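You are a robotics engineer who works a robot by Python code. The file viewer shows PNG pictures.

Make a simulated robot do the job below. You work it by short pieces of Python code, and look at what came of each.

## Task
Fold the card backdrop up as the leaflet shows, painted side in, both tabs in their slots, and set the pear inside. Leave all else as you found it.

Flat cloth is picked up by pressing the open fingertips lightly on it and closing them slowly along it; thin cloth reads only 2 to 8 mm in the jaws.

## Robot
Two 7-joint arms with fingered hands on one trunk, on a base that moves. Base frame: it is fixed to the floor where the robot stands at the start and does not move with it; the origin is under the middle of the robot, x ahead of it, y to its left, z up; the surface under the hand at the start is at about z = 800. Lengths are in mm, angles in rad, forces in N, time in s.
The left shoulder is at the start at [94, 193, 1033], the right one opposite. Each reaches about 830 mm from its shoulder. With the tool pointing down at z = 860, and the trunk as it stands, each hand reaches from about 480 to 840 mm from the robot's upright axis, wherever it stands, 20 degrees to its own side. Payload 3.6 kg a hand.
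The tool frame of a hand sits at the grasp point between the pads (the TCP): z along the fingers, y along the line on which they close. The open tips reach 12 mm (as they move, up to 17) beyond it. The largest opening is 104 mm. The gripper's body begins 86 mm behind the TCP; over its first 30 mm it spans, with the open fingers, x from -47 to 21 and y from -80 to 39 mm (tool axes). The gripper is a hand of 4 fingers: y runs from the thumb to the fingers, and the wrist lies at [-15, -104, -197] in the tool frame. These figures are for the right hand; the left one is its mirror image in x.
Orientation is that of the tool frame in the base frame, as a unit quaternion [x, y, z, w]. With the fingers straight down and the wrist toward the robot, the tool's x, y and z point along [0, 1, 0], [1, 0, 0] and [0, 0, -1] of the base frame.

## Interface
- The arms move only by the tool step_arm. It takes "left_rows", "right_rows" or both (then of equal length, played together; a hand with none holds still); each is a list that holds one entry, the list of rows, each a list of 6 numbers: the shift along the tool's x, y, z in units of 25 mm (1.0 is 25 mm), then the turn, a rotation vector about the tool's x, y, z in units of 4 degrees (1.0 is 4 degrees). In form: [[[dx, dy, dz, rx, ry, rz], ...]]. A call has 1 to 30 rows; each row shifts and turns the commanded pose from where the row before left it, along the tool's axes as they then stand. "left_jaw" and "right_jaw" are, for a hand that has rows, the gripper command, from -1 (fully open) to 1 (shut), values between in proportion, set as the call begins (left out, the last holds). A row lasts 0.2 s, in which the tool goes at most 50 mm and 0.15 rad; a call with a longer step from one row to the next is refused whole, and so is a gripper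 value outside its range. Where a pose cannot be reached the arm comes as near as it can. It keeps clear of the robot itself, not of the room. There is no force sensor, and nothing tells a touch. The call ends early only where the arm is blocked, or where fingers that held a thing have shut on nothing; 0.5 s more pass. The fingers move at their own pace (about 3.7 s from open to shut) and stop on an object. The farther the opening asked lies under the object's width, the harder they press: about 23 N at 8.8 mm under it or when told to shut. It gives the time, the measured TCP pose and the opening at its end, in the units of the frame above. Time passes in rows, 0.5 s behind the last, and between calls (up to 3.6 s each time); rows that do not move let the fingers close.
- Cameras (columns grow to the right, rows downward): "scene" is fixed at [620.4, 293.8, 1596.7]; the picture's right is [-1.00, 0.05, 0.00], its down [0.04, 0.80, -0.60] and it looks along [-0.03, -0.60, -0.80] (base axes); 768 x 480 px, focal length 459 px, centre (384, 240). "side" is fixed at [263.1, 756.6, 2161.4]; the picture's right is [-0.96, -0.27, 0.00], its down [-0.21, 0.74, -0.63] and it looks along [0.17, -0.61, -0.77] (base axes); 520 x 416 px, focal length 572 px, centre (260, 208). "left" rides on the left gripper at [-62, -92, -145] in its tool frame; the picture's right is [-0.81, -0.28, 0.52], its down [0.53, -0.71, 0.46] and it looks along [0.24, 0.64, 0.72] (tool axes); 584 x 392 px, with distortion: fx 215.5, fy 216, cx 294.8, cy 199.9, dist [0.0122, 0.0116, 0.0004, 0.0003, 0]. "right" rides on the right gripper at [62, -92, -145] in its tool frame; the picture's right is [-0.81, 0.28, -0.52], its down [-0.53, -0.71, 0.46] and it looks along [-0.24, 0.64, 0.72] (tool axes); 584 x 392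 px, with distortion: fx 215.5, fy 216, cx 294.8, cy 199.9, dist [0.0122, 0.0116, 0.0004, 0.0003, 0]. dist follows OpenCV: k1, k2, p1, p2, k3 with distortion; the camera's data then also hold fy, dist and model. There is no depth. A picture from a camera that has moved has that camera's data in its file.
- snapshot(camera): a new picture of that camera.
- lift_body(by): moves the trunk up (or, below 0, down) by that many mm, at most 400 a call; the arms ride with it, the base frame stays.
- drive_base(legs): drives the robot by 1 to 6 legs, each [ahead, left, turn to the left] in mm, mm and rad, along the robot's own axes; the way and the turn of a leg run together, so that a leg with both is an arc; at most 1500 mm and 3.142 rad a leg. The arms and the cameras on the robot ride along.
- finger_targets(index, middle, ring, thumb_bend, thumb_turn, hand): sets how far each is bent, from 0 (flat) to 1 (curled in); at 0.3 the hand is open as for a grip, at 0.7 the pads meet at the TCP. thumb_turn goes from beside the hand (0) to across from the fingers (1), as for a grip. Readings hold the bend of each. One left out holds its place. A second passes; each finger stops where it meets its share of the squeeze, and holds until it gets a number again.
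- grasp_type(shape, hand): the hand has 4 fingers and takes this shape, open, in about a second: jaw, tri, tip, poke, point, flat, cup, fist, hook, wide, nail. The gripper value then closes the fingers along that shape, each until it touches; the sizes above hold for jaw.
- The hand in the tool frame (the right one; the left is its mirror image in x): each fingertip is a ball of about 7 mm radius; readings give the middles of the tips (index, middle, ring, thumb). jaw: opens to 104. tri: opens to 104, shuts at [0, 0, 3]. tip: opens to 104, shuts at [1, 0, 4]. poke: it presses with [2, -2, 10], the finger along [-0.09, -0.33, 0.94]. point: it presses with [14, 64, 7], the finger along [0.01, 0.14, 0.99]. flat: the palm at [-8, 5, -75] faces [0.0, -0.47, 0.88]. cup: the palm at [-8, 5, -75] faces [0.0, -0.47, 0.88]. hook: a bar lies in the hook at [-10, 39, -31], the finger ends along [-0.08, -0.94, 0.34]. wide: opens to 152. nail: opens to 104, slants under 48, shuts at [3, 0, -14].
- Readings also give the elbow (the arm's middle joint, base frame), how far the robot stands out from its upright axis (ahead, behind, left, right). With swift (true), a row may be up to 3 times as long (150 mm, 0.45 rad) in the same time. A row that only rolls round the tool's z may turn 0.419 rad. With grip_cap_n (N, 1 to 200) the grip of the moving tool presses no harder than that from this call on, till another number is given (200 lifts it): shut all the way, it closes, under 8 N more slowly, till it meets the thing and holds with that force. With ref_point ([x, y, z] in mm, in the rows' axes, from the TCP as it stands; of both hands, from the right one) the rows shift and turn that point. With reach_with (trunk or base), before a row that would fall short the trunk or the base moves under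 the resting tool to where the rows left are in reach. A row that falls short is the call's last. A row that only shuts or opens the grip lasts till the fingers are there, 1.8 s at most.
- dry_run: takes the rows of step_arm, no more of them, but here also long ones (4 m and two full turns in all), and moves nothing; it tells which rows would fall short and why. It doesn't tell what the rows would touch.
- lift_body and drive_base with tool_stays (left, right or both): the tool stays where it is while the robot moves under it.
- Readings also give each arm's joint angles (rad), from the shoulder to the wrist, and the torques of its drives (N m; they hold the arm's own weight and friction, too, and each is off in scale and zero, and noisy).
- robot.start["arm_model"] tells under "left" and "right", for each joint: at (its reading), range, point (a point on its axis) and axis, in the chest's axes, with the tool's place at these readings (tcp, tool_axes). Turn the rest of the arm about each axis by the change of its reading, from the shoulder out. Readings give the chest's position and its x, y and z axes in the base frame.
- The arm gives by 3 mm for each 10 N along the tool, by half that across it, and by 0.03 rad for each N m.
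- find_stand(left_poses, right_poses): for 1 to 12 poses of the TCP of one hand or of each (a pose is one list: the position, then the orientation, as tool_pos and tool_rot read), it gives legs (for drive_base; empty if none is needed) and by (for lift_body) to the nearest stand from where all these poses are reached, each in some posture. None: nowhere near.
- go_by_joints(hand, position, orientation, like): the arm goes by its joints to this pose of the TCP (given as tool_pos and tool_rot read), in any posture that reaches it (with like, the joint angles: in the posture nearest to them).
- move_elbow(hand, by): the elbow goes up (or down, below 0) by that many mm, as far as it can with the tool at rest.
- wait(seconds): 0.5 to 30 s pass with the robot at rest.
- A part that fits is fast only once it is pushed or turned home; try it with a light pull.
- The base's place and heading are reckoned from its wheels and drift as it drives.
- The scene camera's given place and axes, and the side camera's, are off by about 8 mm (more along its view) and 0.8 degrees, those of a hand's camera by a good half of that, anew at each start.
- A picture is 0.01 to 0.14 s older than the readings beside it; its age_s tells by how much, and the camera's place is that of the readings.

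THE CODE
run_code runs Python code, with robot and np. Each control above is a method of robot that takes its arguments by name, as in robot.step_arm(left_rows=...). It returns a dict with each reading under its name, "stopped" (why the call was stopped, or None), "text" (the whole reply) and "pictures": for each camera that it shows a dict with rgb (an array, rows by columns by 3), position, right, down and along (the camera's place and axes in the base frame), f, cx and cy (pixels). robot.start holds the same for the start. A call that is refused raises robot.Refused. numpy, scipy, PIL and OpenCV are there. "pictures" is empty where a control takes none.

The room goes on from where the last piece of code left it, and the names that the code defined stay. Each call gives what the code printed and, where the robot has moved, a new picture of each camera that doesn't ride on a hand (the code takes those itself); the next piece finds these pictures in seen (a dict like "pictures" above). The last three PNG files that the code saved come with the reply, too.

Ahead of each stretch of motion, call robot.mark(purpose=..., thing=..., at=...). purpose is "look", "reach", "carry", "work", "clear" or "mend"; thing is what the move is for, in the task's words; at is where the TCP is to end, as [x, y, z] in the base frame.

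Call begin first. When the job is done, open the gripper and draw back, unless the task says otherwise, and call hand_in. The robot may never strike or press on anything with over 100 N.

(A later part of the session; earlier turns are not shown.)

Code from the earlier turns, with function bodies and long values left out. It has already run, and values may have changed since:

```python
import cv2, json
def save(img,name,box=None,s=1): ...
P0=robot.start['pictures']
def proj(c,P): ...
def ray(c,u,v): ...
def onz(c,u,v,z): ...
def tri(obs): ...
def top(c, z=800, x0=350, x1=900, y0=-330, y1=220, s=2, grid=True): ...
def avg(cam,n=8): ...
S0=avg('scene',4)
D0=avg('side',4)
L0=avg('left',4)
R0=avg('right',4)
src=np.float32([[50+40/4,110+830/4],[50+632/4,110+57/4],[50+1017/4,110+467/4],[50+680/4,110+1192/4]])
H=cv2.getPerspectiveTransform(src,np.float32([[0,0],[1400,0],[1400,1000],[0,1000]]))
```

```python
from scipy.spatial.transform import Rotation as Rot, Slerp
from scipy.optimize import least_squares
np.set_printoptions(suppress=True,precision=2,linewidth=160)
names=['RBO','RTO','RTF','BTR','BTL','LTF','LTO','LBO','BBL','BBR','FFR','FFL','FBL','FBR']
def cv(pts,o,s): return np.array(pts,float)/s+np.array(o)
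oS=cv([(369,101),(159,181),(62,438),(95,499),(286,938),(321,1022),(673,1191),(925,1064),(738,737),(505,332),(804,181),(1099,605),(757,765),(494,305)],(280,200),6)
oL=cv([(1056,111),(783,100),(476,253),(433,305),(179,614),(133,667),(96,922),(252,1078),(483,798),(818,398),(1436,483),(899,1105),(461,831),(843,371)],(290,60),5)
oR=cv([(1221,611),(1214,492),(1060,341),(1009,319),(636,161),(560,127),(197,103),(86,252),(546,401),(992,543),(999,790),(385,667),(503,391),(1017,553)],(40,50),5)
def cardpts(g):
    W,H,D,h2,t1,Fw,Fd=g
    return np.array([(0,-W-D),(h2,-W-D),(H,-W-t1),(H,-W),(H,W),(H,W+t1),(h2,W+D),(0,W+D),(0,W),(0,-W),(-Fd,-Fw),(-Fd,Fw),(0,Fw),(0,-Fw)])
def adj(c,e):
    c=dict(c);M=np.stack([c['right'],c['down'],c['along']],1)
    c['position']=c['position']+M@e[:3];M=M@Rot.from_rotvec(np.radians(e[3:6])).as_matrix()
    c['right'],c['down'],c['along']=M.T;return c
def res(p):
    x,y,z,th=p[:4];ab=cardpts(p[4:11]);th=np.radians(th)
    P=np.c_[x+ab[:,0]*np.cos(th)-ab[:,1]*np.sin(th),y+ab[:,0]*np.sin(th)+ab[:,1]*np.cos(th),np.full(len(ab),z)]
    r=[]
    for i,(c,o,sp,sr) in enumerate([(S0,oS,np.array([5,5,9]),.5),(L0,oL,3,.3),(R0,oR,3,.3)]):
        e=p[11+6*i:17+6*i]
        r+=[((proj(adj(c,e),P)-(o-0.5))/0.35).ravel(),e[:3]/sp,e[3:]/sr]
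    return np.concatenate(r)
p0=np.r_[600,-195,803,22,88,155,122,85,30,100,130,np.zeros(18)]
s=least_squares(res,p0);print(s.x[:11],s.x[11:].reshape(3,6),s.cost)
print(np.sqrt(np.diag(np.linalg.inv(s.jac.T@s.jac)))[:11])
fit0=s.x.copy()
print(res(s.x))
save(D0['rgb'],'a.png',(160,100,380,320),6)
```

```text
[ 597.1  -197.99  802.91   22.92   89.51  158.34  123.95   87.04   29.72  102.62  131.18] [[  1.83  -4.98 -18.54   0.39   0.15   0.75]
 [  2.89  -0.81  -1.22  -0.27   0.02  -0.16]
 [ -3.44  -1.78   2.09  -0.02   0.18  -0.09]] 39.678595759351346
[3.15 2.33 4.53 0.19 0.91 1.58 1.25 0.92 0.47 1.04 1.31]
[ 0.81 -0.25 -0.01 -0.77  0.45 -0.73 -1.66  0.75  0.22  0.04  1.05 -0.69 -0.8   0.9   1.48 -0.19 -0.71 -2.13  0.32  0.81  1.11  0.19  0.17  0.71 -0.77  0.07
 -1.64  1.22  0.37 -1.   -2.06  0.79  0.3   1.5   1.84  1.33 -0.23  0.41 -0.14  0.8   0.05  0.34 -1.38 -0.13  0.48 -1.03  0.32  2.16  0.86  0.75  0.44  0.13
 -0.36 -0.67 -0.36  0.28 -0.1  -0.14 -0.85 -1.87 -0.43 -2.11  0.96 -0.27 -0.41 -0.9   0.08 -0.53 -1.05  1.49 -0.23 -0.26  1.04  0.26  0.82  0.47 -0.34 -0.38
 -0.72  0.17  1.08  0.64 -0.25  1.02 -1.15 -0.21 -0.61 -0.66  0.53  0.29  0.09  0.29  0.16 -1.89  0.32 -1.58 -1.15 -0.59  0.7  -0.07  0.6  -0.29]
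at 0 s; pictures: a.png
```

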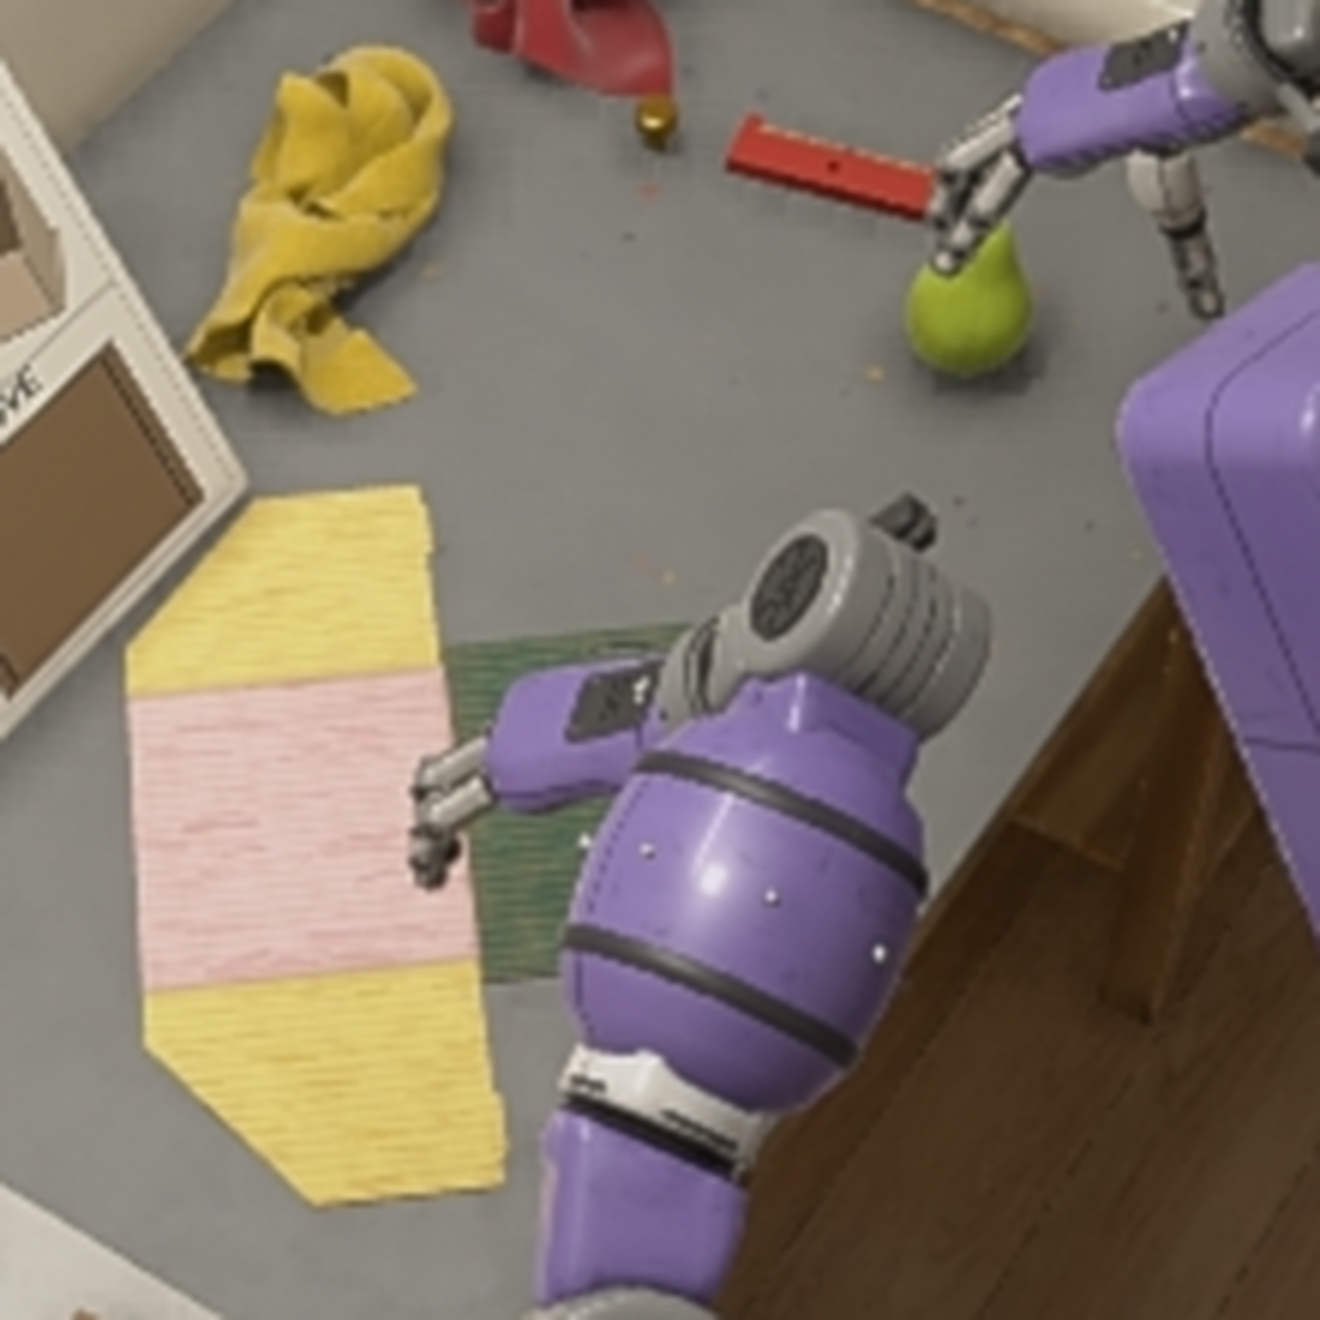

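```python
eS,eL,eR=fit0[11:].reshape(3,6)
Sc=adj(S0,eS)
C0=np.array([597.1,-198,803.]);TH=np.radians(22.92)
def cardR(th): return Rot.from_euler('z',th).as_matrix()
def cw(a,b,z=0): return C0+cardR(TH)@np.array([a,b,z],float)
def ori(head,tilt=0,roll=0):
    # y heading (deg, base), z down; tilt: z leans toward y ; roll: about y
    h=np.radians(head);y=np.array([np.cos(h),np.sin(h),0]);z=np.array([0,0,-1.]);x=np.cross(y,z)
    return Rot.from_matrix(np.stack([x,y,z],1))*Rot.from_euler('y',roll,degrees=True)*Rot.from_euler('x',-tilt,degrees=True)
def pose(p,R): return [float(v) for v in np.r_[p,R.as_quat()]]
h=np.degrees(TH)
LP=[pose(cw(45,190,0),ori(h-90,10)),pose(cw(55,90,105),ori(h-90)),pose(cw(-105,90,60),ori(h-90,0,45)),pose(cw(-50,0,5),ori(h-45))]
RP=[pose(cw(45,-190,0),ori(h+90,10)),pose(cw(55,-90,105),ori(h+90)),pose(cw(-105,-90,60),ori(h+90,0,-45)),pose(cw(-50,0,5),ori(h+45))]
print(ori(h-90,0,45).as_matrix())
print(robot.find_stand(left_poses=LP,right_poses=RP)['text'])
# table edge, legs
print('edge',onz(Sc,473,460,800),onz(Sc,513,110,800))
print('leg',onz(D0,352,268,0),onz(D0,357,205,700))
print('leaflet',tri([(Sc,50+632/4,110+57/4),(D0,153,100)]),tri([(Sc,60,317.5),(D0,44,190)]),tri([(Sc,304,226.7),(D0,201,180.5)]))
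print('pear',tri([(Sc,442,152),(D0,160+970/6,100+315/6)]))
print('head',tri([(Sc,700,130),(D0,375,180)]))
save(D0['rgb'],'a.png',s=2.5);save(S0['rgb'],'b.png',(400,0,768,480),3)
```

```text
[[ 0.65  0.39  0.65]
 [ 0.28 -0.92  0.28]
 [ 0.71 -0.   -0.71]]
legs: [[225.0, -225.0, 0.0], [0.0, 0.0, 0.524]]
by: 200.0
edge [468.08 140.17 800.  ] [ 190.54 -761.86  800.  ]
leg [ 251.93 -719.98    0.  ] [ 283.06 -492.25  700.  ]
leaflet (array([ 893.64, -369.02, 1102.36]), [array([-2.1, -1.6]), array([1. , 1.2])]) (array([1106.83,  -67.39,  981.81]), [array([-2.9, -1.4]), array([1.1, 1.2])]) (array([ 753.42, -314.47,  868.75]), [array([-0.,  0.]), array([ 0., -0.])])
pear (array([ 427.64, -552.35,  845.61]), [array([-0.1, -0.7]), array([-0. ,  0.5])])
head (array([ 251.19,  -74.27, 1284.78]), [array([0.5, 3.6]), array([ 0.1, -1.9])])
at 0 s; pictures: scene, side, a.png, b.png
```

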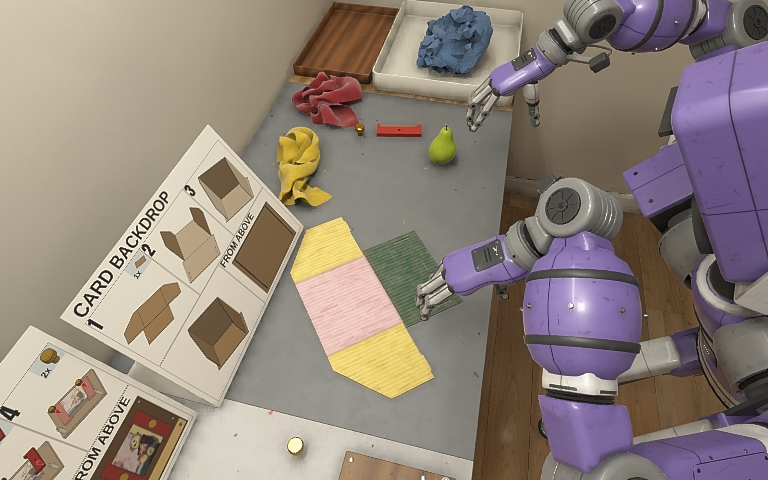

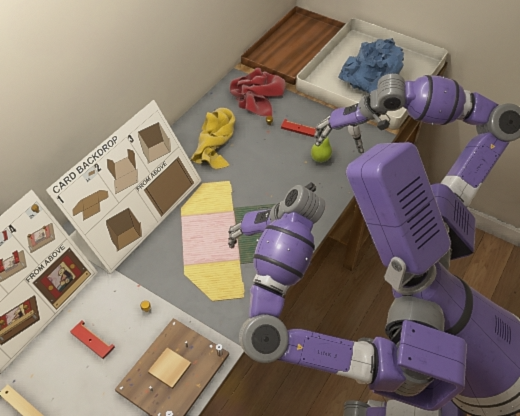

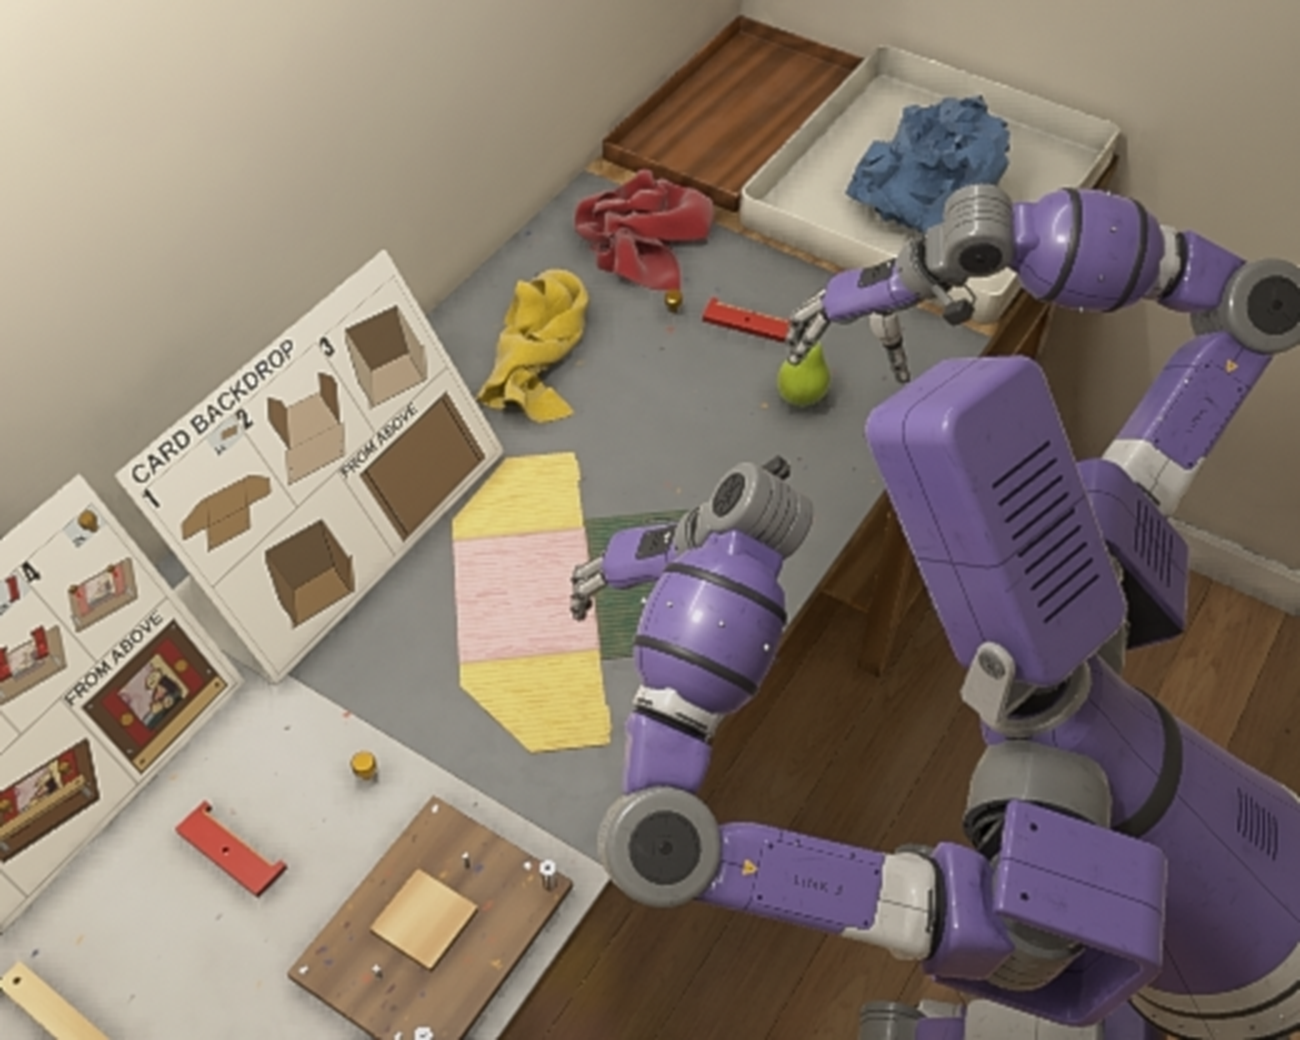

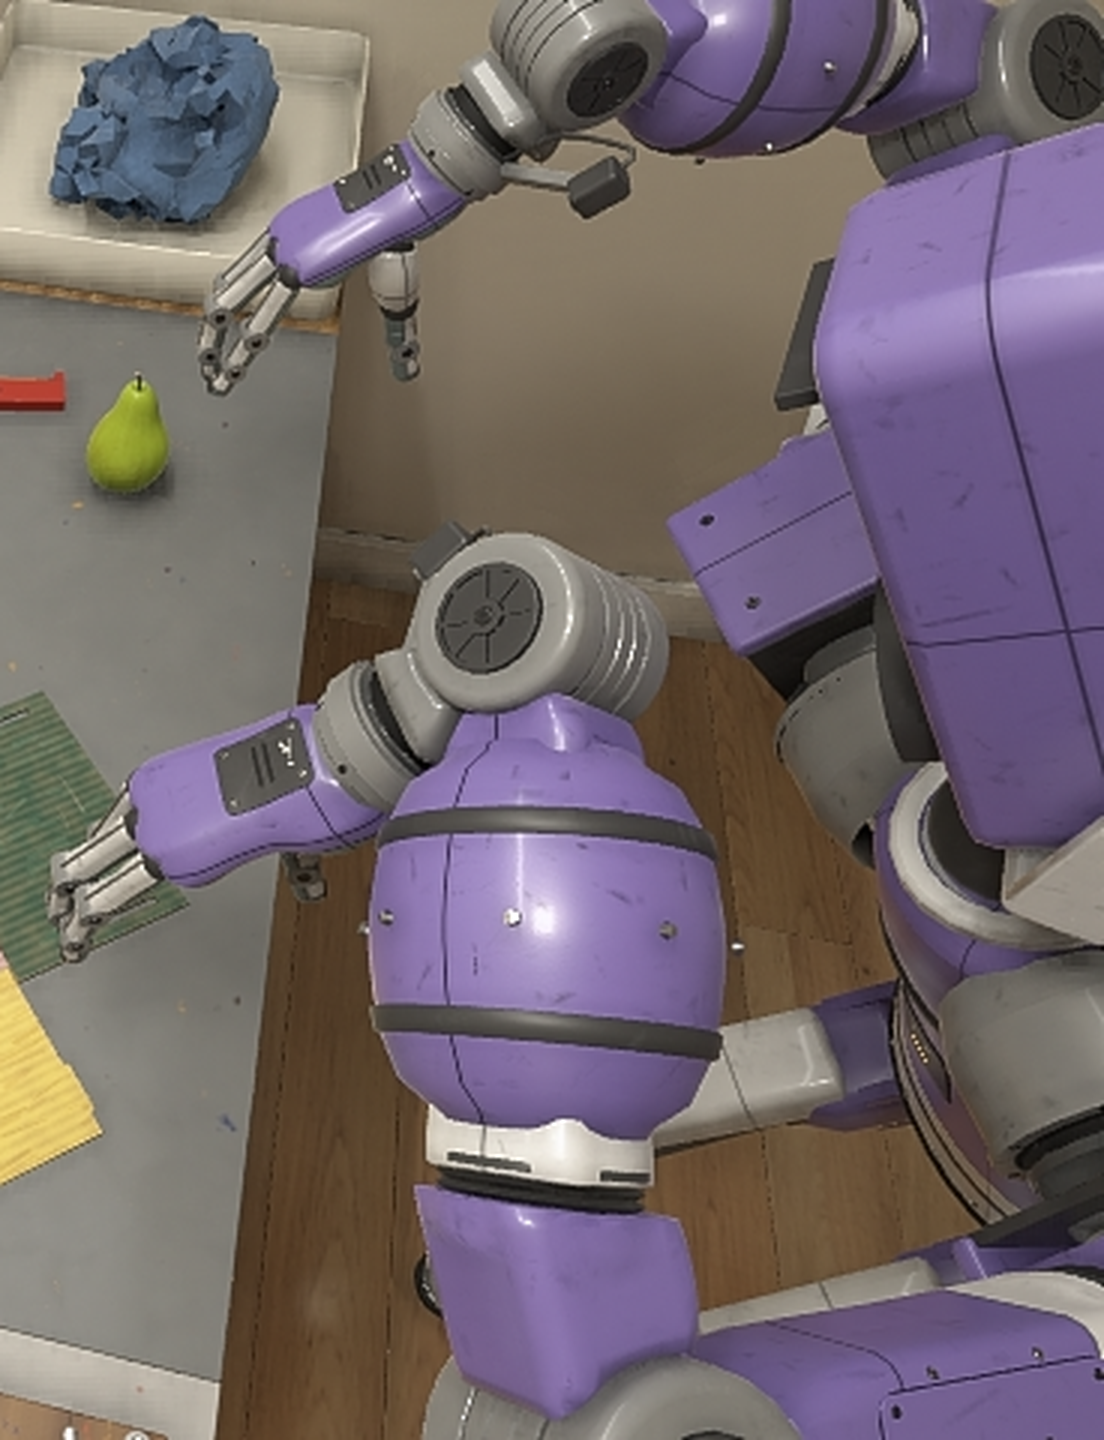

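```python
AM=robot.start['arm_model']
def rod(ax,t):
    K=np.array([[0,-ax[2],ax[1]],[ax[2],0,-ax[0]],[-ax[1],ax[0],0]]);return np.eye(3)+np.sin(t)*K+(1-np.cos(t))*K@K
for hnd in AM:
    m=AM[hnd];m['A']=np.array(m['axis']);m['A']/=np.linalg.norm(m['A'],axis=1)[:,None];m['P']=np.array(m['point']);m['rg']=np.array(m['range'])
    m['R']=Rot.from_matrix(np.array(m['tool_axes']).T).as_matrix()
def fk(hnd,q):
    m=AM[hnd];R=np.eye(3);t=np.zeros(3);Ps=[];As=[]
    for i in range(7):
        Ps.append(R@m['P'][i]+t);As.append(R@m['A'][i])
        Ri=rod(m['A'][i],q[i]-m['at'][i]);t=t+R@(m['P'][i]-Ri@m['P'][i]);R=R@Ri
    return R@np.array(m['tcp'])+t,R@m['R'],np.array(Ps),np.array(As)
def ik(hnd,p,R,q0,chest,it=80):
    cp,cR=chest;p=cR.T@(p-cp);R=cR.T@R.as_matrix();q=np.array(q0,float);rg=AM[hnd]['rg'];mid=rg.mean(1);hw=(rg[:,1]-rg[:,0])/2
    for k in range(it):
        P,M,Ps,As=fk(hnd,q)
        e=np.r_[(p-P)/300,Rot.from_matrix(R@M.T).as_rotvec()]
        J=np.r_[np.cross(As,P-Ps).T/300,As.T]
        Ji=J.T@np.linalg.inv(J@J.T+1e-3*np.eye(6))
        g=-((q-mid)/hw)**5*0.3*(k<it-15)
        dq=Ji@e+(np.eye(7)-Ji@J)@g
        q=np.clip(q+dq*min(1,0.4/(np.abs(dq).max()+1e-9)),rg[:,0],rg[:,1])
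    P,M,Ps,As=fk(hnd,q)
    return q,np.linalg.norm(e)*300,np.min(np.minimum(q-rg[:,0],rg[:,1]-q)),Ps@cR.T+cp
def chest_at(x,y,hd,dz=0,st=robot.start):
    Rz=cardR(np.radians(hd));return (Rz@np.array(st['chest position'])+[x,y,dz],Rz@np.array(st['chest axes']).T)
rng=np.random.default_rng(0)
def best(hnd,ps,ch,n=5):
    out=[]
    for k in range(n):
        rg=AM[hnd]['rg'];q0=robot.start[hnd+'_joint angles'] if k==0 else rng.uniform(rg[:,0],rg[:,1])
        out.append(ik(hnd,np.array(ps[:3]),Rot.from_quat(ps[3:]),q0,ch))
    return out[0],min(out,key=lambda o:o[1]-o[2])
for st in [(0,0,0,0),(120,-180,5,0),(120,-250,15,100),(170,-220,15,150)]:
    ch=chest_at(*st);print(st)
    for hnd,PP in (('left',LP),('right',RP)):
        for ps in PP:
            o0,o=best(hnd,ps,ch);print(hnd,o0[0],round(o0[1]),round(o0[2],2),o0[3][3].round(),'|',o[0],round(o[1]),round(o[2],2))
P,M,Ps,As=fk('right',AM['right']['at']);print((Ps-P)@M,As@M)
```

```text
(0, 0, 0, 0)
left [ 1.73  0.59 -1.08  1.71  1.37 -1.01 -0.23] 0 0.81 [344. 344. 919.] | [ 1.73  0.59 -1.08  1.71  1.37 -1.01 -0.23] 0 0.81
left [ 2.12  0.17 -1.15  1.19  1.46 -1.27 -0.21] 0 0.57 [ 406.  217. 1017.] | [ 2.12  0.17 -1.15  1.19  1.46 -1.27 -0.21] 0 0.57
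left [ 2.19 -0.   -1.62  2.02  0.56 -1.58  0.59] 0 0.4 [ 406.  161. 1025.] | [ 2.19 -0.   -1.62  2.02  0.56 -1.58  0.59] 0 0.4
left [ 2.05 -0.15 -1.48  1.31  0.83 -1.33  1.11] 0 0.25 [395. 117. 989.] | [ 2.05 -0.15 -1.48  1.31  0.83 -1.33  1.11] 0 0.25
right [ 2.05  0.58 -0.72  0.43  1.37 -2.01 -2.02] 136 0.0 [ 366. -347. 1012.] | [2.24 0.18 1.71 0.46 2.   2.01 0.7 ] 125 0.0
right [-0.8   2.57  1.65  0.03  2.07 -2.01 -1.99] 136 0.0 [ 369. -339. 1072.] | [-0.8   2.57  1.65  0.03  2.07 -2.01 -1.99] 136 0.0
right [ 1.11  1.13 -0.15  1.62  2.01 -1.42 -2.03] 0 0.59 [ 183. -473.  922.] | [ 1.29  1.31 -0.51  1.62 -0.92  1.24  1.  ] 0 0.76
right [ 1.67  0.98 -0.9   1.65  1.68 -1.28 -0.66] 0 0.73 [ 268. -440.  949.] | [ 1.67  0.98 -0.9   1.65  1.68 -1.28 -0.66] 0 0.73
(120, -180, 5, 0)
left [ 1.49  1.14 -0.9   2.1   1.69 -0.96 -0.5 ] 0 0.41 [298. 303. 946.] | [ 1.49  1.14 -0.9   2.1   1.69 -0.96 -0.5 ] 0 0.41
left [ 2.03  0.73 -1.1   1.9   1.63 -1.3  -0.11] 0 0.61 [ 429.  228. 1001.] | [ 2.04  0.73 -1.12  1.9   1.64 -1.29 -0.11] 0 0.61
left [ 2.37  0.31 -1.78  2.51  0.59 -1.78  0.95] 123 0.0 [ 492.  115. 1077.] | [ 1.39  0.24 -1.19  2.51 -2.86  2.01  3.  ] 102 0.0
left [ 2.11  0.35 -1.58  2.21  0.84 -1.48  1.42] 0 0.3 [ 491.  123. 1002.] | [ 2.11  0.35 -1.58  2.21  0.84 -1.48  1.42] 0 0.3
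right [ 1.9   0.69 -1.09  0.93  2.04 -1.73 -1.62] 0 0.28 [ 494. -521.  967.] | [ 2.07  0.73 -1.5   0.93 -0.83  1.61  1.44] 0 0.4
right [-0.72  2.46  1.44  1.3   2.35 -1.43 -1.29] 0 0.1 [ 500. -515. 1086.] | [ 2.28  0.68 -1.45  1.3  -0.95  1.53  1.93] 0 0.48
right [ 1.72  1.67 -1.19  2.48  2.   -0.57 -1.62] 0 0.03 [ 259. -676. 1043.] | [ 2.91 -0.35  2.32  2.48 -1.55 -1.76  2.25] 0 0.03
right [-0.46  2.24  0.92  2.3   1.4  -0.56  0.34] 0 0.22 [ 446. -577. 1113.] | [-0.46  2.24  0.92  2.3   1.4  -0.56  0.34] 0 0.22
(120, -250, 15, 100)
left [ 1.35  0.89 -0.91  1.76  1.7  -1.03 -0.92] 0 0.76 [251. 221. 983.] | [ 1.35  0.89 -0.91  1.76  1.7  -1.03 -0.92] 0 0.76
left [ 1.83  0.64 -1.15  1.76  1.56 -1.21 -0.42] 0 0.76 [ 363.  183. 1046.] | [ 1.83  0.64 -1.15  1.76  1.56 -1.21 -0.42] 0 0.76
left [ 1.19  0.66 -1.36  2.51 -0.04 -1.44 -0.1 ] 80 0.0 [258. 161. 912.] | [ 1.19  0.66 -1.36  2.51 -0.04 -1.44 -0.1 ] 80 0.0
left [ 1.67  0.39 -1.5   2.11  0.52 -1.36  1.04] 0 0.4 [388. 115. 981.] | [ 1.67  0.39 -1.5   2.11  0.52 -1.36  1.04] 0 0.4
right [ 1.56  0.8  -0.89  1.08  1.93 -1.54 -1.61] 0 0.47 [ 505. -563. 1006.] | [ 1.56  0.8  -0.89  1.08  1.93 -1.54 -1.61] 0 0.47
right [ 1.85  0.79 -1.1   1.49  1.87 -1.44 -1.08] 0 0.56 [ 533. -550. 1061.] | [ 1.85  0.79 -1.1   1.49  1.87 -1.44 -1.08] 0 0.56
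right [ 1.27  1.63 -1.24  2.51  0.91 -0.23 -0.83] 12 0.0 [ 354. -712. 1131.] | [ 0.14  0.83  0.25  2.51 -1.85  1.    1.67] 10 0.0
right [ 1.27  0.9  -0.98  2.27  0.88 -1.11  0.24] 0 0.25 [ 455. -598.  970.] | [ 1.26  0.9  -0.97  2.27  0.88 -1.12  0.24] 0 0.25
(170, -220, 15, 150)
left [ 1.26  0.97 -1.05  1.9   1.62 -0.82 -0.88] 0 0.62 [ 272.  257. 1030.] | [ 1.57  1.02 -1.45  1.9  -1.37  0.64  2.22] 0 0.62
left [ 1.71  0.68 -1.21  1.96  1.39 -1.11 -0.28] 0 0.55 [ 391.  219. 1067.] | [ 1.71  0.68 -1.21  1.96  1.39 -1.11 -0.28] 0 0.55
left [ 0.68  0.57 -1.28  2.51 -0.4  -1.29 -0.35] 45 0.0 [194. 136. 905.] | [ 0.75  0.59 -1.34  2.51 -0.4  -1.32 -0.29] 45 0.0
left [ 1.41  0.33 -1.51  2.13  0.27 -1.44  1.03] 0 0.38 [400. 116. 966.] | [ 1.41  0.33 -1.51  2.13  0.27 -1.44  1.03] 0 0.38
right [ 1.3   0.91 -0.78  1.26  1.91 -1.45 -1.65] 0 0.55 [ 512. -571. 1032.] | [ 1.5   0.99 -1.14  1.26 -1.02  1.32  1.42] 0 0.69
right [ 1.63  0.94 -1.04  1.73  1.82 -1.34 -1.07] 0 0.66 [ 546. -566. 1085.] | [ 1.63  0.94 -1.04  1.73  1.82 -1.34 -1.07] 0 0.66
right [ 1.52  1.7  -1.83  2.51 -0.29 -0.09  0.09] 6 0.0 [ 378. -689. 1183.] | [-0.2   0.67  0.37  2.51  1.35 -0.91 -1.82] 5 0.0
right [ 1.03  1.   -0.99  2.35  0.68 -0.98  0.28] 0 0.16 [ 459. -602. 1014.] | [ 0.45  0.22 -0.13  2.35 -2.55  1.58  2.62] 0 0.16
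[[ 257.31 -261.6    25.63]
 [ 189.31 -261.63   25.59]
 [ 118.85 -305.77  -17.44]
 [ -52.26 -384.09 -132.03]
 [ -55.39 -293.56 -165.72]
 [ -14.96 -104.51 -197.26]
 [ -15.    -71.41 -153.28]] [[-1.   -0.   -0.  ]
 [-0.   -0.7   0.72]
 [-0.75 -0.47 -0.46]
 [ 0.62 -0.26 -0.75]
 [ 0.21  0.97 -0.16]
 [-0.97  0.18 -0.14]
 [-0.    0.6   0.8 ]]
at 0 s; pictures: none, as the robot has not moved
```

```python
robot.mark(purpose='reach',thing='card backdrop',at=[484,-32,1124])
st=robot.lift_body(by=100);print(st['text'])
```

```text
t: 1.8
left_tool_pos: [485.2, -33.2, 1122.2]
left_tool_rot: [0.707, 0.707, -0.001, -0.001]
left_finger_gap: 103.7
left_shape: jaw
left_bend: [0.3, 0.3, 0.3, 0.3, 0.97]
left_fingertips: [[-5.8, 57.4, 2.9], [11.0, 59.1, 3.8], [28.5, 59.9, 0.5], [0.1, -59.0, 2.2]]
left_joint angles: [2.246, 0.225, -1.073, 1.812, 1.129, -2.011, 1.36]
left_joint torques: [13.58, 0.83, 6.12, -2.46, -0.63, 0.16, 0.17]
left_elbow: [384.9, 240.0, 1184.1]
right_tool_pos: [356.0, -380.6, 1158.5]
right_tool_rot: [0.707, 0.707, 0.001, -0.001]
right_finger_gap: 103.7
right_shape: jaw
right_bend: [0.3, 0.3, 0.3, 0.3, 0.97]
right_fingertips: [[6.2, 57.9, 3.0], [-11.3, 59.2, 3.8], [-28.1, 58.6, 0.1], [-1.0, -58.8, 1.7]]
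right_joint angles: [1.379, 2.023, -0.234, 2.091, 1.953, -1.339, 0.379]
right_joint torques: [1.74, 7.93, 5.22, -2.81, -0.02, 0.5, -0.18]
right_elbow: [-0.3, -475.5, 1234.7]
trunk travel left (down, up): [-360.0, 176.0]
robot x, y, heading: [-0.4, -0.4, 0.001]
stands out: [562.0, 271.0, 300.0, 550.0]
chest position: [60.1, 0.8, 1136.6]
chest axes: [[0.8569, 0.0, -0.5154], [0.0, 1.0, 0.0], [0.5154, 0.0, 0.8569]]
at 2 s; pictures: scene, side
```

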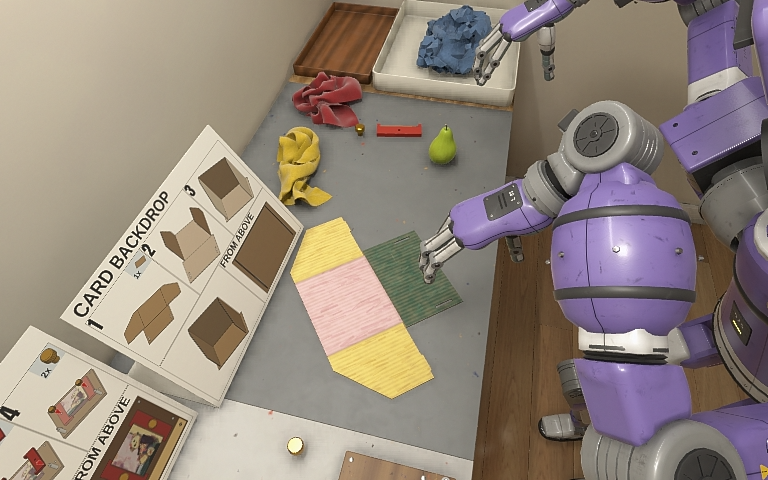

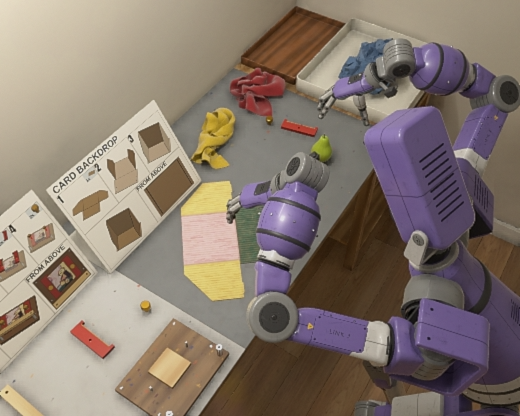

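```python
L1=avg('left',4);R1=avg('right',4);S1=avg('scene',3);D1=avg('side',3);st1=st
LP=[pose(cw(45,190,0),ori(h-90,10)),pose(cw(55,70,105),ori(h-90)),pose(cw(-105,90,60),ori(h-90,0,20)),pose(cw(-50,20,5),ori(h-45))]
RP=[pose(cw(45,-190,0),ori(h+90,10)),pose(cw(55,-70,105),ori(h+90)),pose(cw(-105,-90,60),ori(h+90,0,-20)),pose(cw(-50,-20,5),ori(h+45)),pose([428,-560,845],ori(20,20)),pose(cw(-65,0,45),ori(h,20))]
for s_ in [(80,-200,8),(100,-220,12),(70,-260,14),(110,-200,10),(100,-250,18)]:
    ch=chest_at(*s_,st=st);print(s_)
    for hnd,PP in (('left',LP),('right',RP)):
        for ps in PP:
            o0=ik(hnd,np.array(ps[:3]),Rot.from_quat(ps[3:]),[1.6,.9,-1,1.7,1.7,-1.2,-.5],ch);print(hnd,o0[0],round(o0[1]),round(o0[2],2),o0[3][3].round())
save(D1['rgb'],'a.png',(280,100,520,416),4)
```

```text
(80, -200, 8)
left [ 1.25  0.84 -0.83  1.7   1.61 -1.04 -0.81] 0 0.81 [259. 240. 969.]
left [ 1.78  0.53 -1.15  1.58  1.51 -1.2  -0.38] 0 0.81 [ 379.  175. 1046.]
left [ 1.62  0.66 -1.38  2.41  0.7  -1.26  0.28] 0 0.1 [ 339.  203. 1007.]
left [ 1.61  0.4  -1.44  1.99  0.56 -1.34  1.04] 0 0.52 [377. 133. 984.]
right [ 1.72  0.45 -0.8   0.43  1.65 -1.78 -1.91] 21 0.23 [ 473. -456. 1034.]
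right [ 1.88  0.52 -1.17  1.05  1.88 -1.56 -1.32] 0 0.44 [ 478. -471. 1073.]
right [ 1.25  1.19 -0.8   2.07  1.76 -1.09 -1.3 ] 0 0.44 [ 324. -645. 1037.]
right [ 1.41  0.92 -1.1   2.    1.2  -0.99 -0.08] 0 0.51 [ 383. -585. 1000.]
right [ 0.84  2.15 -1.5   2.3   1.52  0.63 -0.14] 0 0.21 [ 182. -660. 1266.]
right [ 1.03  0.85 -0.98  2.46  0.06 -1.31  1.04] 0 0.05 [ 332. -578.  936.]
(100, -220, 12)
left [ 1.27  0.82 -0.85  1.7   1.63 -1.07 -0.86] 0 0.81 [254. 228. 967.]
left [ 1.78  0.52 -1.17  1.61  1.53 -1.21 -0.4 ] 0 0.8 [ 375.  170. 1046.]
left [ 1.61  0.67 -1.38  2.45  0.71 -1.25  0.24] 0 0.06 [ 327.  200. 1003.]
left [ 1.59  0.4  -1.45  2.04  0.56 -1.35  1.02] 0 0.47 [372. 131. 981.]
right [ 1.66  0.6  -0.95  0.62  1.86 -1.68 -1.82] 0 0.32 [ 494. -491. 1023.]
right [ 1.83  0.66 -1.15  1.27  1.89 -1.5  -1.19] 0 0.51 [ 501. -505. 1066.]
right [ 1.18  1.32 -0.8   2.21  1.75 -0.97 -1.22] 0 0.31 [ 349. -667. 1061.]
right [ 1.36  0.99 -1.1   2.12  1.11 -0.97  0.06] 0 0.39 [ 413. -602. 1004.]
right [ 0.61  2.19 -1.56  2.37  1.57  0.91 -0.22] 0 0.14 [ 262. -659. 1282.]
right [ 0.92  0.82 -0.93  2.51 -0.04 -1.42  1.04] 13 0.0 [ 358. -579.  919.]
(70, -260, 14)
left [ 1.34  0.72 -0.82  1.46  1.68 -1.18 -1.02] 0 0.82 [240. 176. 967.]
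left [ 1.8   0.46 -1.13  1.39  1.59 -1.26 -0.59] 0 0.75 [ 344.  125. 1049.]
left [ 1.57  0.74 -1.28  2.34  0.85 -1.15  0.02] 0 0.17 [ 265.  182. 1005.]
left [ 1.58  0.44 -1.38  1.95  0.63 -1.26  0.85] 0 0.56 [321. 111. 981.]
right [ 1.75  0.42 -0.79  0.31  1.65 -1.72 -1.92] 6 0.27 [ 491. -465. 1041.]
right [ 1.87  0.54 -1.13  1.06  1.85 -1.52 -1.24] 0 0.48 [ 492. -494. 1070.]
right [ 1.28  1.2  -0.86  2.12  1.67 -1.02 -1.12] 0 0.39 [ 362. -676. 1040.]
right [ 1.42  0.89 -1.12  2.    1.1  -0.99  0.07] 0 0.51 [ 417. -603.  998.]
right [ 1.93  2.39 -2.13  2.46  0.38 -0.07  0.74] 0 0.06 [  44. -703. 1150.]
right [ 1.03  0.72 -0.97  2.42 -0.01 -1.45  1.04] 0 0.1 [ 365. -577.  913.]
(110, -200, 10)
left [ 1.23  0.87 -0.86  1.8   1.6  -1.01 -0.77] 0 0.71 [264. 252. 971.]
left [ 1.78  0.55 -1.18  1.69  1.5  -1.19 -0.31] 0 0.82 [ 392.  189. 1045.]
left [ 1.63  0.63 -1.44  2.49  0.65 -1.3   0.34] 0 0.03 [ 360.  204. 1005.]
left [ 1.61  0.38 -1.49  2.07  0.53 -1.39  1.1 ] 0 0.44 [397. 137. 983.]
right [ 1.66  0.6  -0.97  0.64  1.88 -1.69 -1.84] 0 0.31 [ 494. -486. 1023.]
right [ 1.83  0.67 -1.16  1.3   1.9  -1.5  -1.2 ] 0 0.5 [ 499. -503. 1066.]
right [ 1.15  1.34 -0.78  2.21  1.79 -0.97 -1.27] 0 0.3 [ 339. -659. 1065.]
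right [ 1.35  1.01 -1.09  2.15  1.13 -0.96  0.02] 0 0.37 [ 405. -598. 1006.]
right [ 0.63  2.19 -1.57  2.32  1.49  0.89 -0.15] 0 0.19 [ 253. -645. 1283.]
right [ 0.9   0.87 -0.93  2.51 -0.03 -1.38  1.05] 29 0.0 [ 349. -580.  928.]
(100, -250, 18)
left [ 1.35  0.7  -0.89  1.56  1.65 -1.15 -0.96] 0 0.85 [243. 192. 964.]
left [ 1.8   0.41 -1.17  1.49  1.57 -1.24 -0.52] 0 0.77 [ 354.  142. 1047.]
left [ 1.59  0.65 -1.35  2.39  0.8  -1.19  0.08] 0 0.12 [ 284.  189. 1000.]
left [ 1.59  0.36 -1.43  2.    0.6  -1.29  0.9 ] 0 0.51 [338. 119. 978.]
right [ 1.55  0.76 -0.89  0.85  1.91 -1.61 -1.7 ] 0 0.4 [ 498. -531. 1012.]
right [ 1.79  0.76 -1.11  1.36  1.88 -1.46 -1.12] 0 0.54 [ 517. -523. 1062.]
right [ 1.16  1.44 -0.84  2.28  1.72 -0.84 -1.13] 0 0.23 [ 377. -684. 1087.]
right [ 1.33  1.05 -1.09  2.17  1.04 -0.96  0.19] 0 0.34 [ 441. -613. 1011.]
right [ 0.57  2.17 -1.69  2.44  1.62  1.07 -0.31] 0 0.07 [ 310. -671. 1279.]
right [ 0.83  0.78 -0.86  2.51 -0.11 -1.5   1.03] 22 0.0 [ 377. -575.  904.]
at 2 s; pictures: a.png
```

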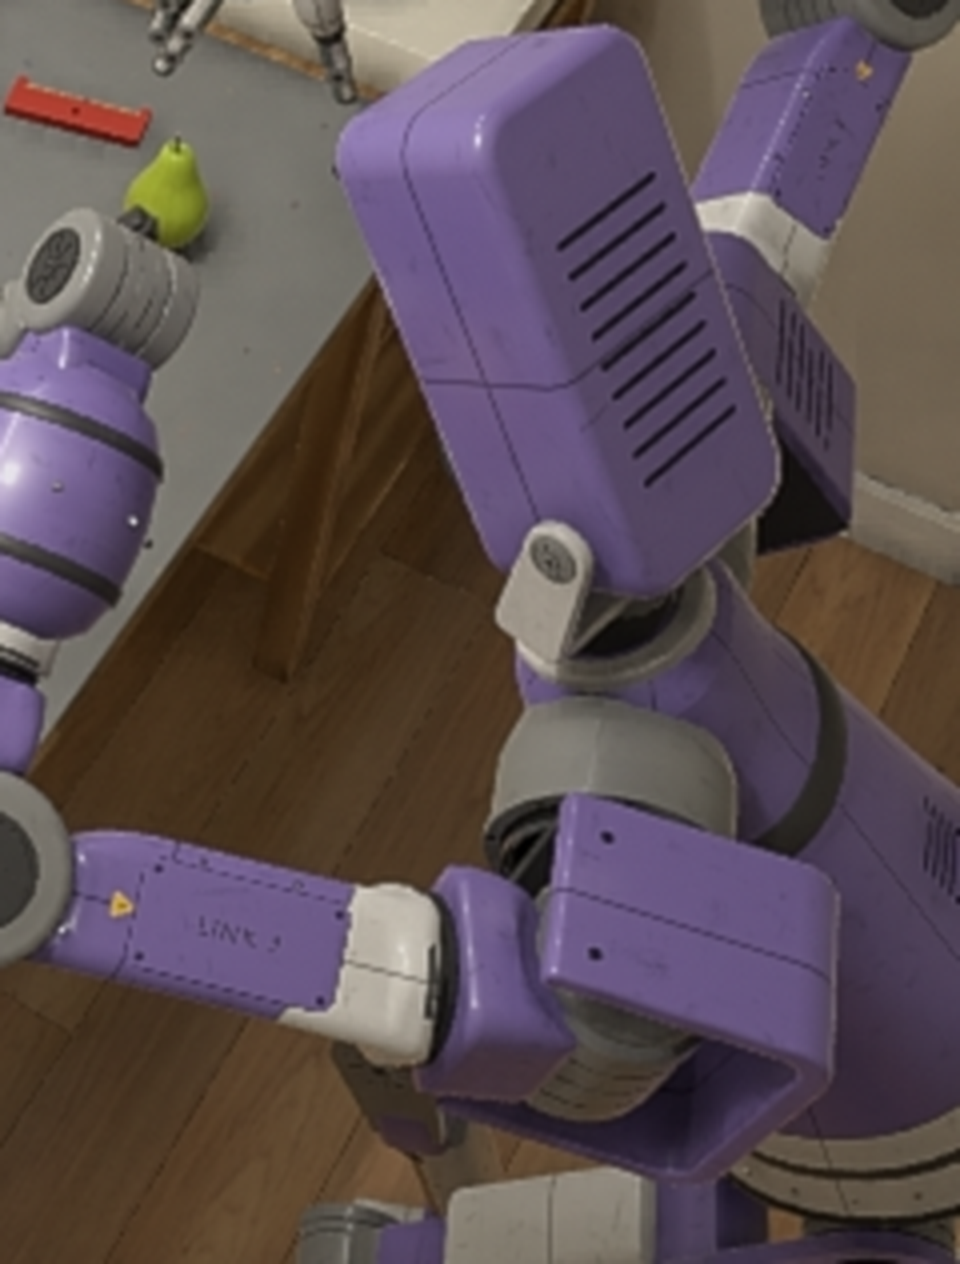

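```python
t=np.radians(13);d=cardR(-t/2)[:2,:2]@np.array([95,-220.])
robot.mark(purpose='reach',thing='card backdrop',at=[575,-143,1122])
st=robot.drive_base(legs=[[float(d[0]),float(d[1]),float(t)]]);print(st['text'])
L2=avg('left',4);R2=avg('right',4);S2=avg('scene',3);D2=avg('side',3);st2=st
save(L2['rgb'],'l.png',s=2);save(R2['rgb'],'r.png',s=2)
```

```text
t: 4.7
left_tool_pos: [577.9, -134.9, 1122.9]
left_tool_rot: [0.618, 0.786, 0.0, 0.0]
left_finger_gap: 103.7
left_shape: jaw
left_bend: [0.3, 0.3, 0.3, 0.3, 0.97]
left_fingertips: [[-5.8, 57.4, 2.9], [11.0, 59.1, 3.8], [28.5, 59.9, 0.5], [0.1, -59.0, 2.2]]
left_joint angles: [2.248, 0.223, -1.073, 1.812, 1.129, -2.011, 1.36]
left_joint torques: [12.93, 1.07, 6.14, -1.88, -0.58, 0.12, 0.08]
left_elbow: [412.9, 101.6, 1183.4]
right_tool_pos: [532.7, -504.6, 1158.4]
right_tool_rot: [0.618, 0.786, 0.0, -0.002]
right_finger_gap: 103.7
right_shape: jaw
right_bend: [0.3, 0.3, 0.3, 0.3, 0.97]
right_fingertips: [[6.2, 57.9, 3.0], [-11.3, 59.2, 3.8], [-28.1, 58.6, 0.1], [-1.0, -58.8, 1.7]]
right_joint angles: [1.379, 2.023, -0.234, 2.091, 1.955, -1.339, 0.379]
right_joint torques: [2.41, 7.82, 4.95, -2.5, -0.11, 0.61, -0.13]
right_elbow: [207.2, -682.0, 1236.6]
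trunk travel left (down, up): [-360.0, 176.0]
robot x, y, heading: [98.4, -220.2, 0.244]
stands out: [561.0, 271.0, 300.0, 550.0]
chest position: [157.7, -203.3, 1137.0]
chest axes: [[0.833, 0.201, -0.5154], [-0.2345, 0.9721, 0.0002], [0.5011, 0.1207, 0.8569]]
at 5 s; pictures: scene, side, l.png, r.png
```

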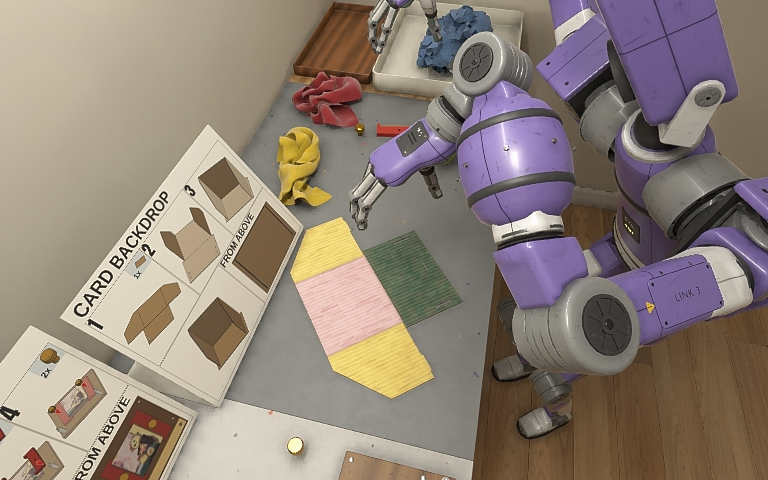

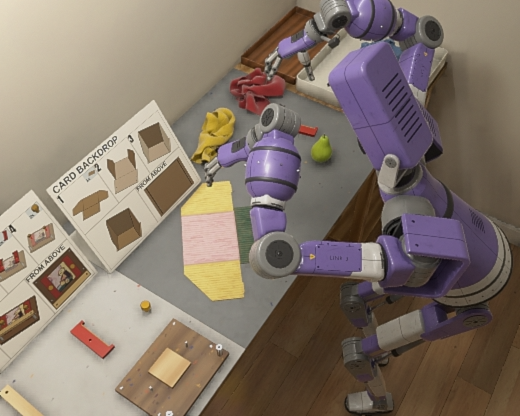

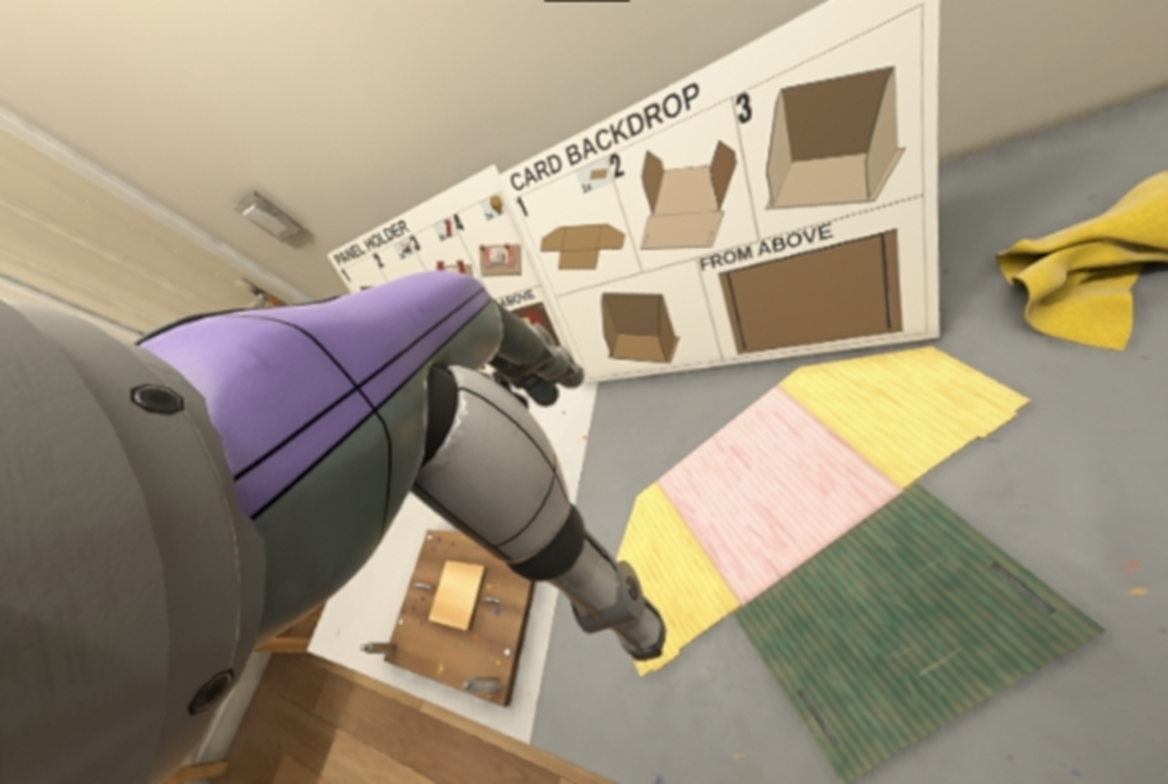

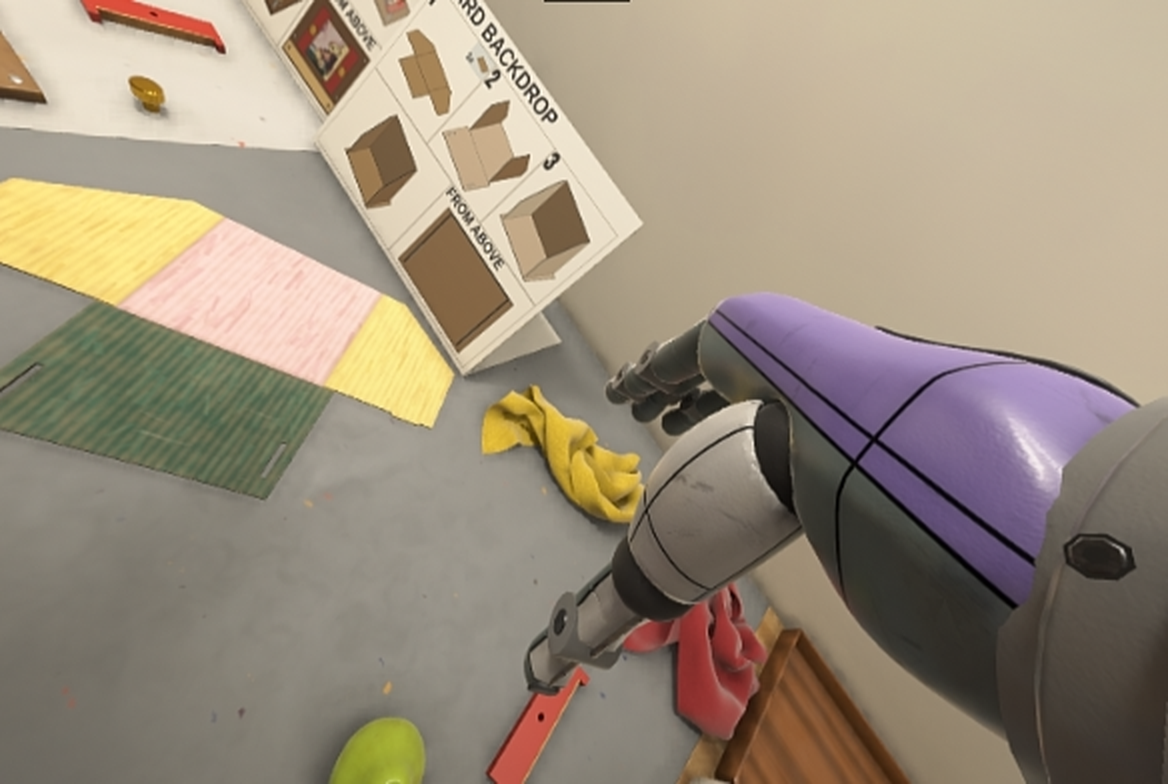

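```python
def meas(hnd,s=None):
    s=s or st;return np.array(s[hnd+'_tool_pos'],float),Rot.from_quat(s[hnd+'_tool_rot'])
CMD={k:meas(k) for k in('left','right')}
def torows(p,R,path):
    rows=[]
    for p2,R2_ in path:
        rows.append([float(v) for v in np.r_[R.inv().apply(p2-p)/25,np.degrees((R.inv()*R2_).as_rotvec())/4]]);p,R=p2,R2_
    return rows
def line(a,b,n,ease=True,bulge=None):
    out=[]
    for i in range(1,n+1):
        t=i/n
        if ease: t=0.5*t+0.5*(3*t*t-2*t**3)
        p=a[0]+(b[0]-a[0])*t
        if bulge is not None: p=p+np.array(bulge)*4*t*(1-t)
        out.append((p,a[1]*Rot.from_rotvec((a[1].inv()*b[1]).as_rotvec()*t)))
    return out
def jaw(g,mx=104): return float(np.clip(1-2*g/mx,-1,1))
def wc(p): return cardR(TH).T@(np.asarray(p)-C0)
def rep(hs=('left','right')):
    print('t',st['t'],'stopped',st['stopped'],'chest',st['chest position'])
    for k in hs:
        p,R=meas(k)
        print(k,'pos',p,'card',wc(p),'err',p-CMD[k][0],'rerr',np.degrees((R*CMD[k][1].inv()).as_rotvec()),'gap',st[k+'_finger_gap'],'elbow',st[k+'_elbow'])
        print('   tips',np.array(st[k+'_fingertips']).tolist(),'bend',st[k+'_bend']);print('   q',st[k+'_joint angles'],'tq',st[k+'_joint torques'])
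def run(left=None,right=None,lj=None,rj=None,dry=False,show=True,**kw):
    global st
    a=dict(kw)
    for k,pa,j in(('left',left,lj),('right',right,rj)):
        if pa is not None:
            a[k+'_rows']=[torows(*CMD[k],pa)]
            if j is not None and not dry: a[k+'_jaw']=j
    if dry: print(robot.dry_run(**a)['text']);return
    st=robot.step_arm(**a)
    for k,pa in(('left',left),('right',right)):
        if pa is not None: CMD[k]=pa[-1]
    if st['stopped']: print(st['text'])
    if show: rep([k for k,pa in(('left',left),('right',right)) if pa is not None])
TL=(cw(40,200,70),ori(h-90));TR=(cw(-35,-60,110),ori(h+60))
pl=line(CMD['left'],TL,15);pr=line(CMD['right'],TR,15)
run(pl,pr,dry=True)
def chest(): return np.array(st['chest position']),np.array(st['chest axes']).T
for k,pa in(('left',pl),('right',pr)):
    q=st[k+'_joint angles']
    for p,R in pa:
        q,e,m,Ps=ik(k,p,R,q,chest(),it=12)
    print(k,q,e,m,Ps[3])
```

```text
every row is in reach
left fingertips at the last pose, as now bent (base frame): [[573.0, -54.0, 870.0], [589.0, -48.0, 869.0], [605.0, -43.0, 873.0], [533.0, 56.0, 871.0]]
right fingertips at the last pose, as now bent (base frame): [[591.0, -209.0, 909.0], [608.0, -210.0, 909.0], [625.0, -213.0, 913.0], [582.0, -326.0, 911.0]]
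left [ 1.58  0.83 -1.04  1.79  1.6  -1.22 -0.59] 2.2771863011438773e-13 0.7187291261512776 [ 279.56  242.8  1023.62]
right [ 1.28  0.91 -0.55  2.01  1.5  -1.43 -0.4 ] 1.150152723763212e-13 0.5029179903960066 [ 426.37 -580.47  993.27]
at 5 s; pictures: scene, side
```

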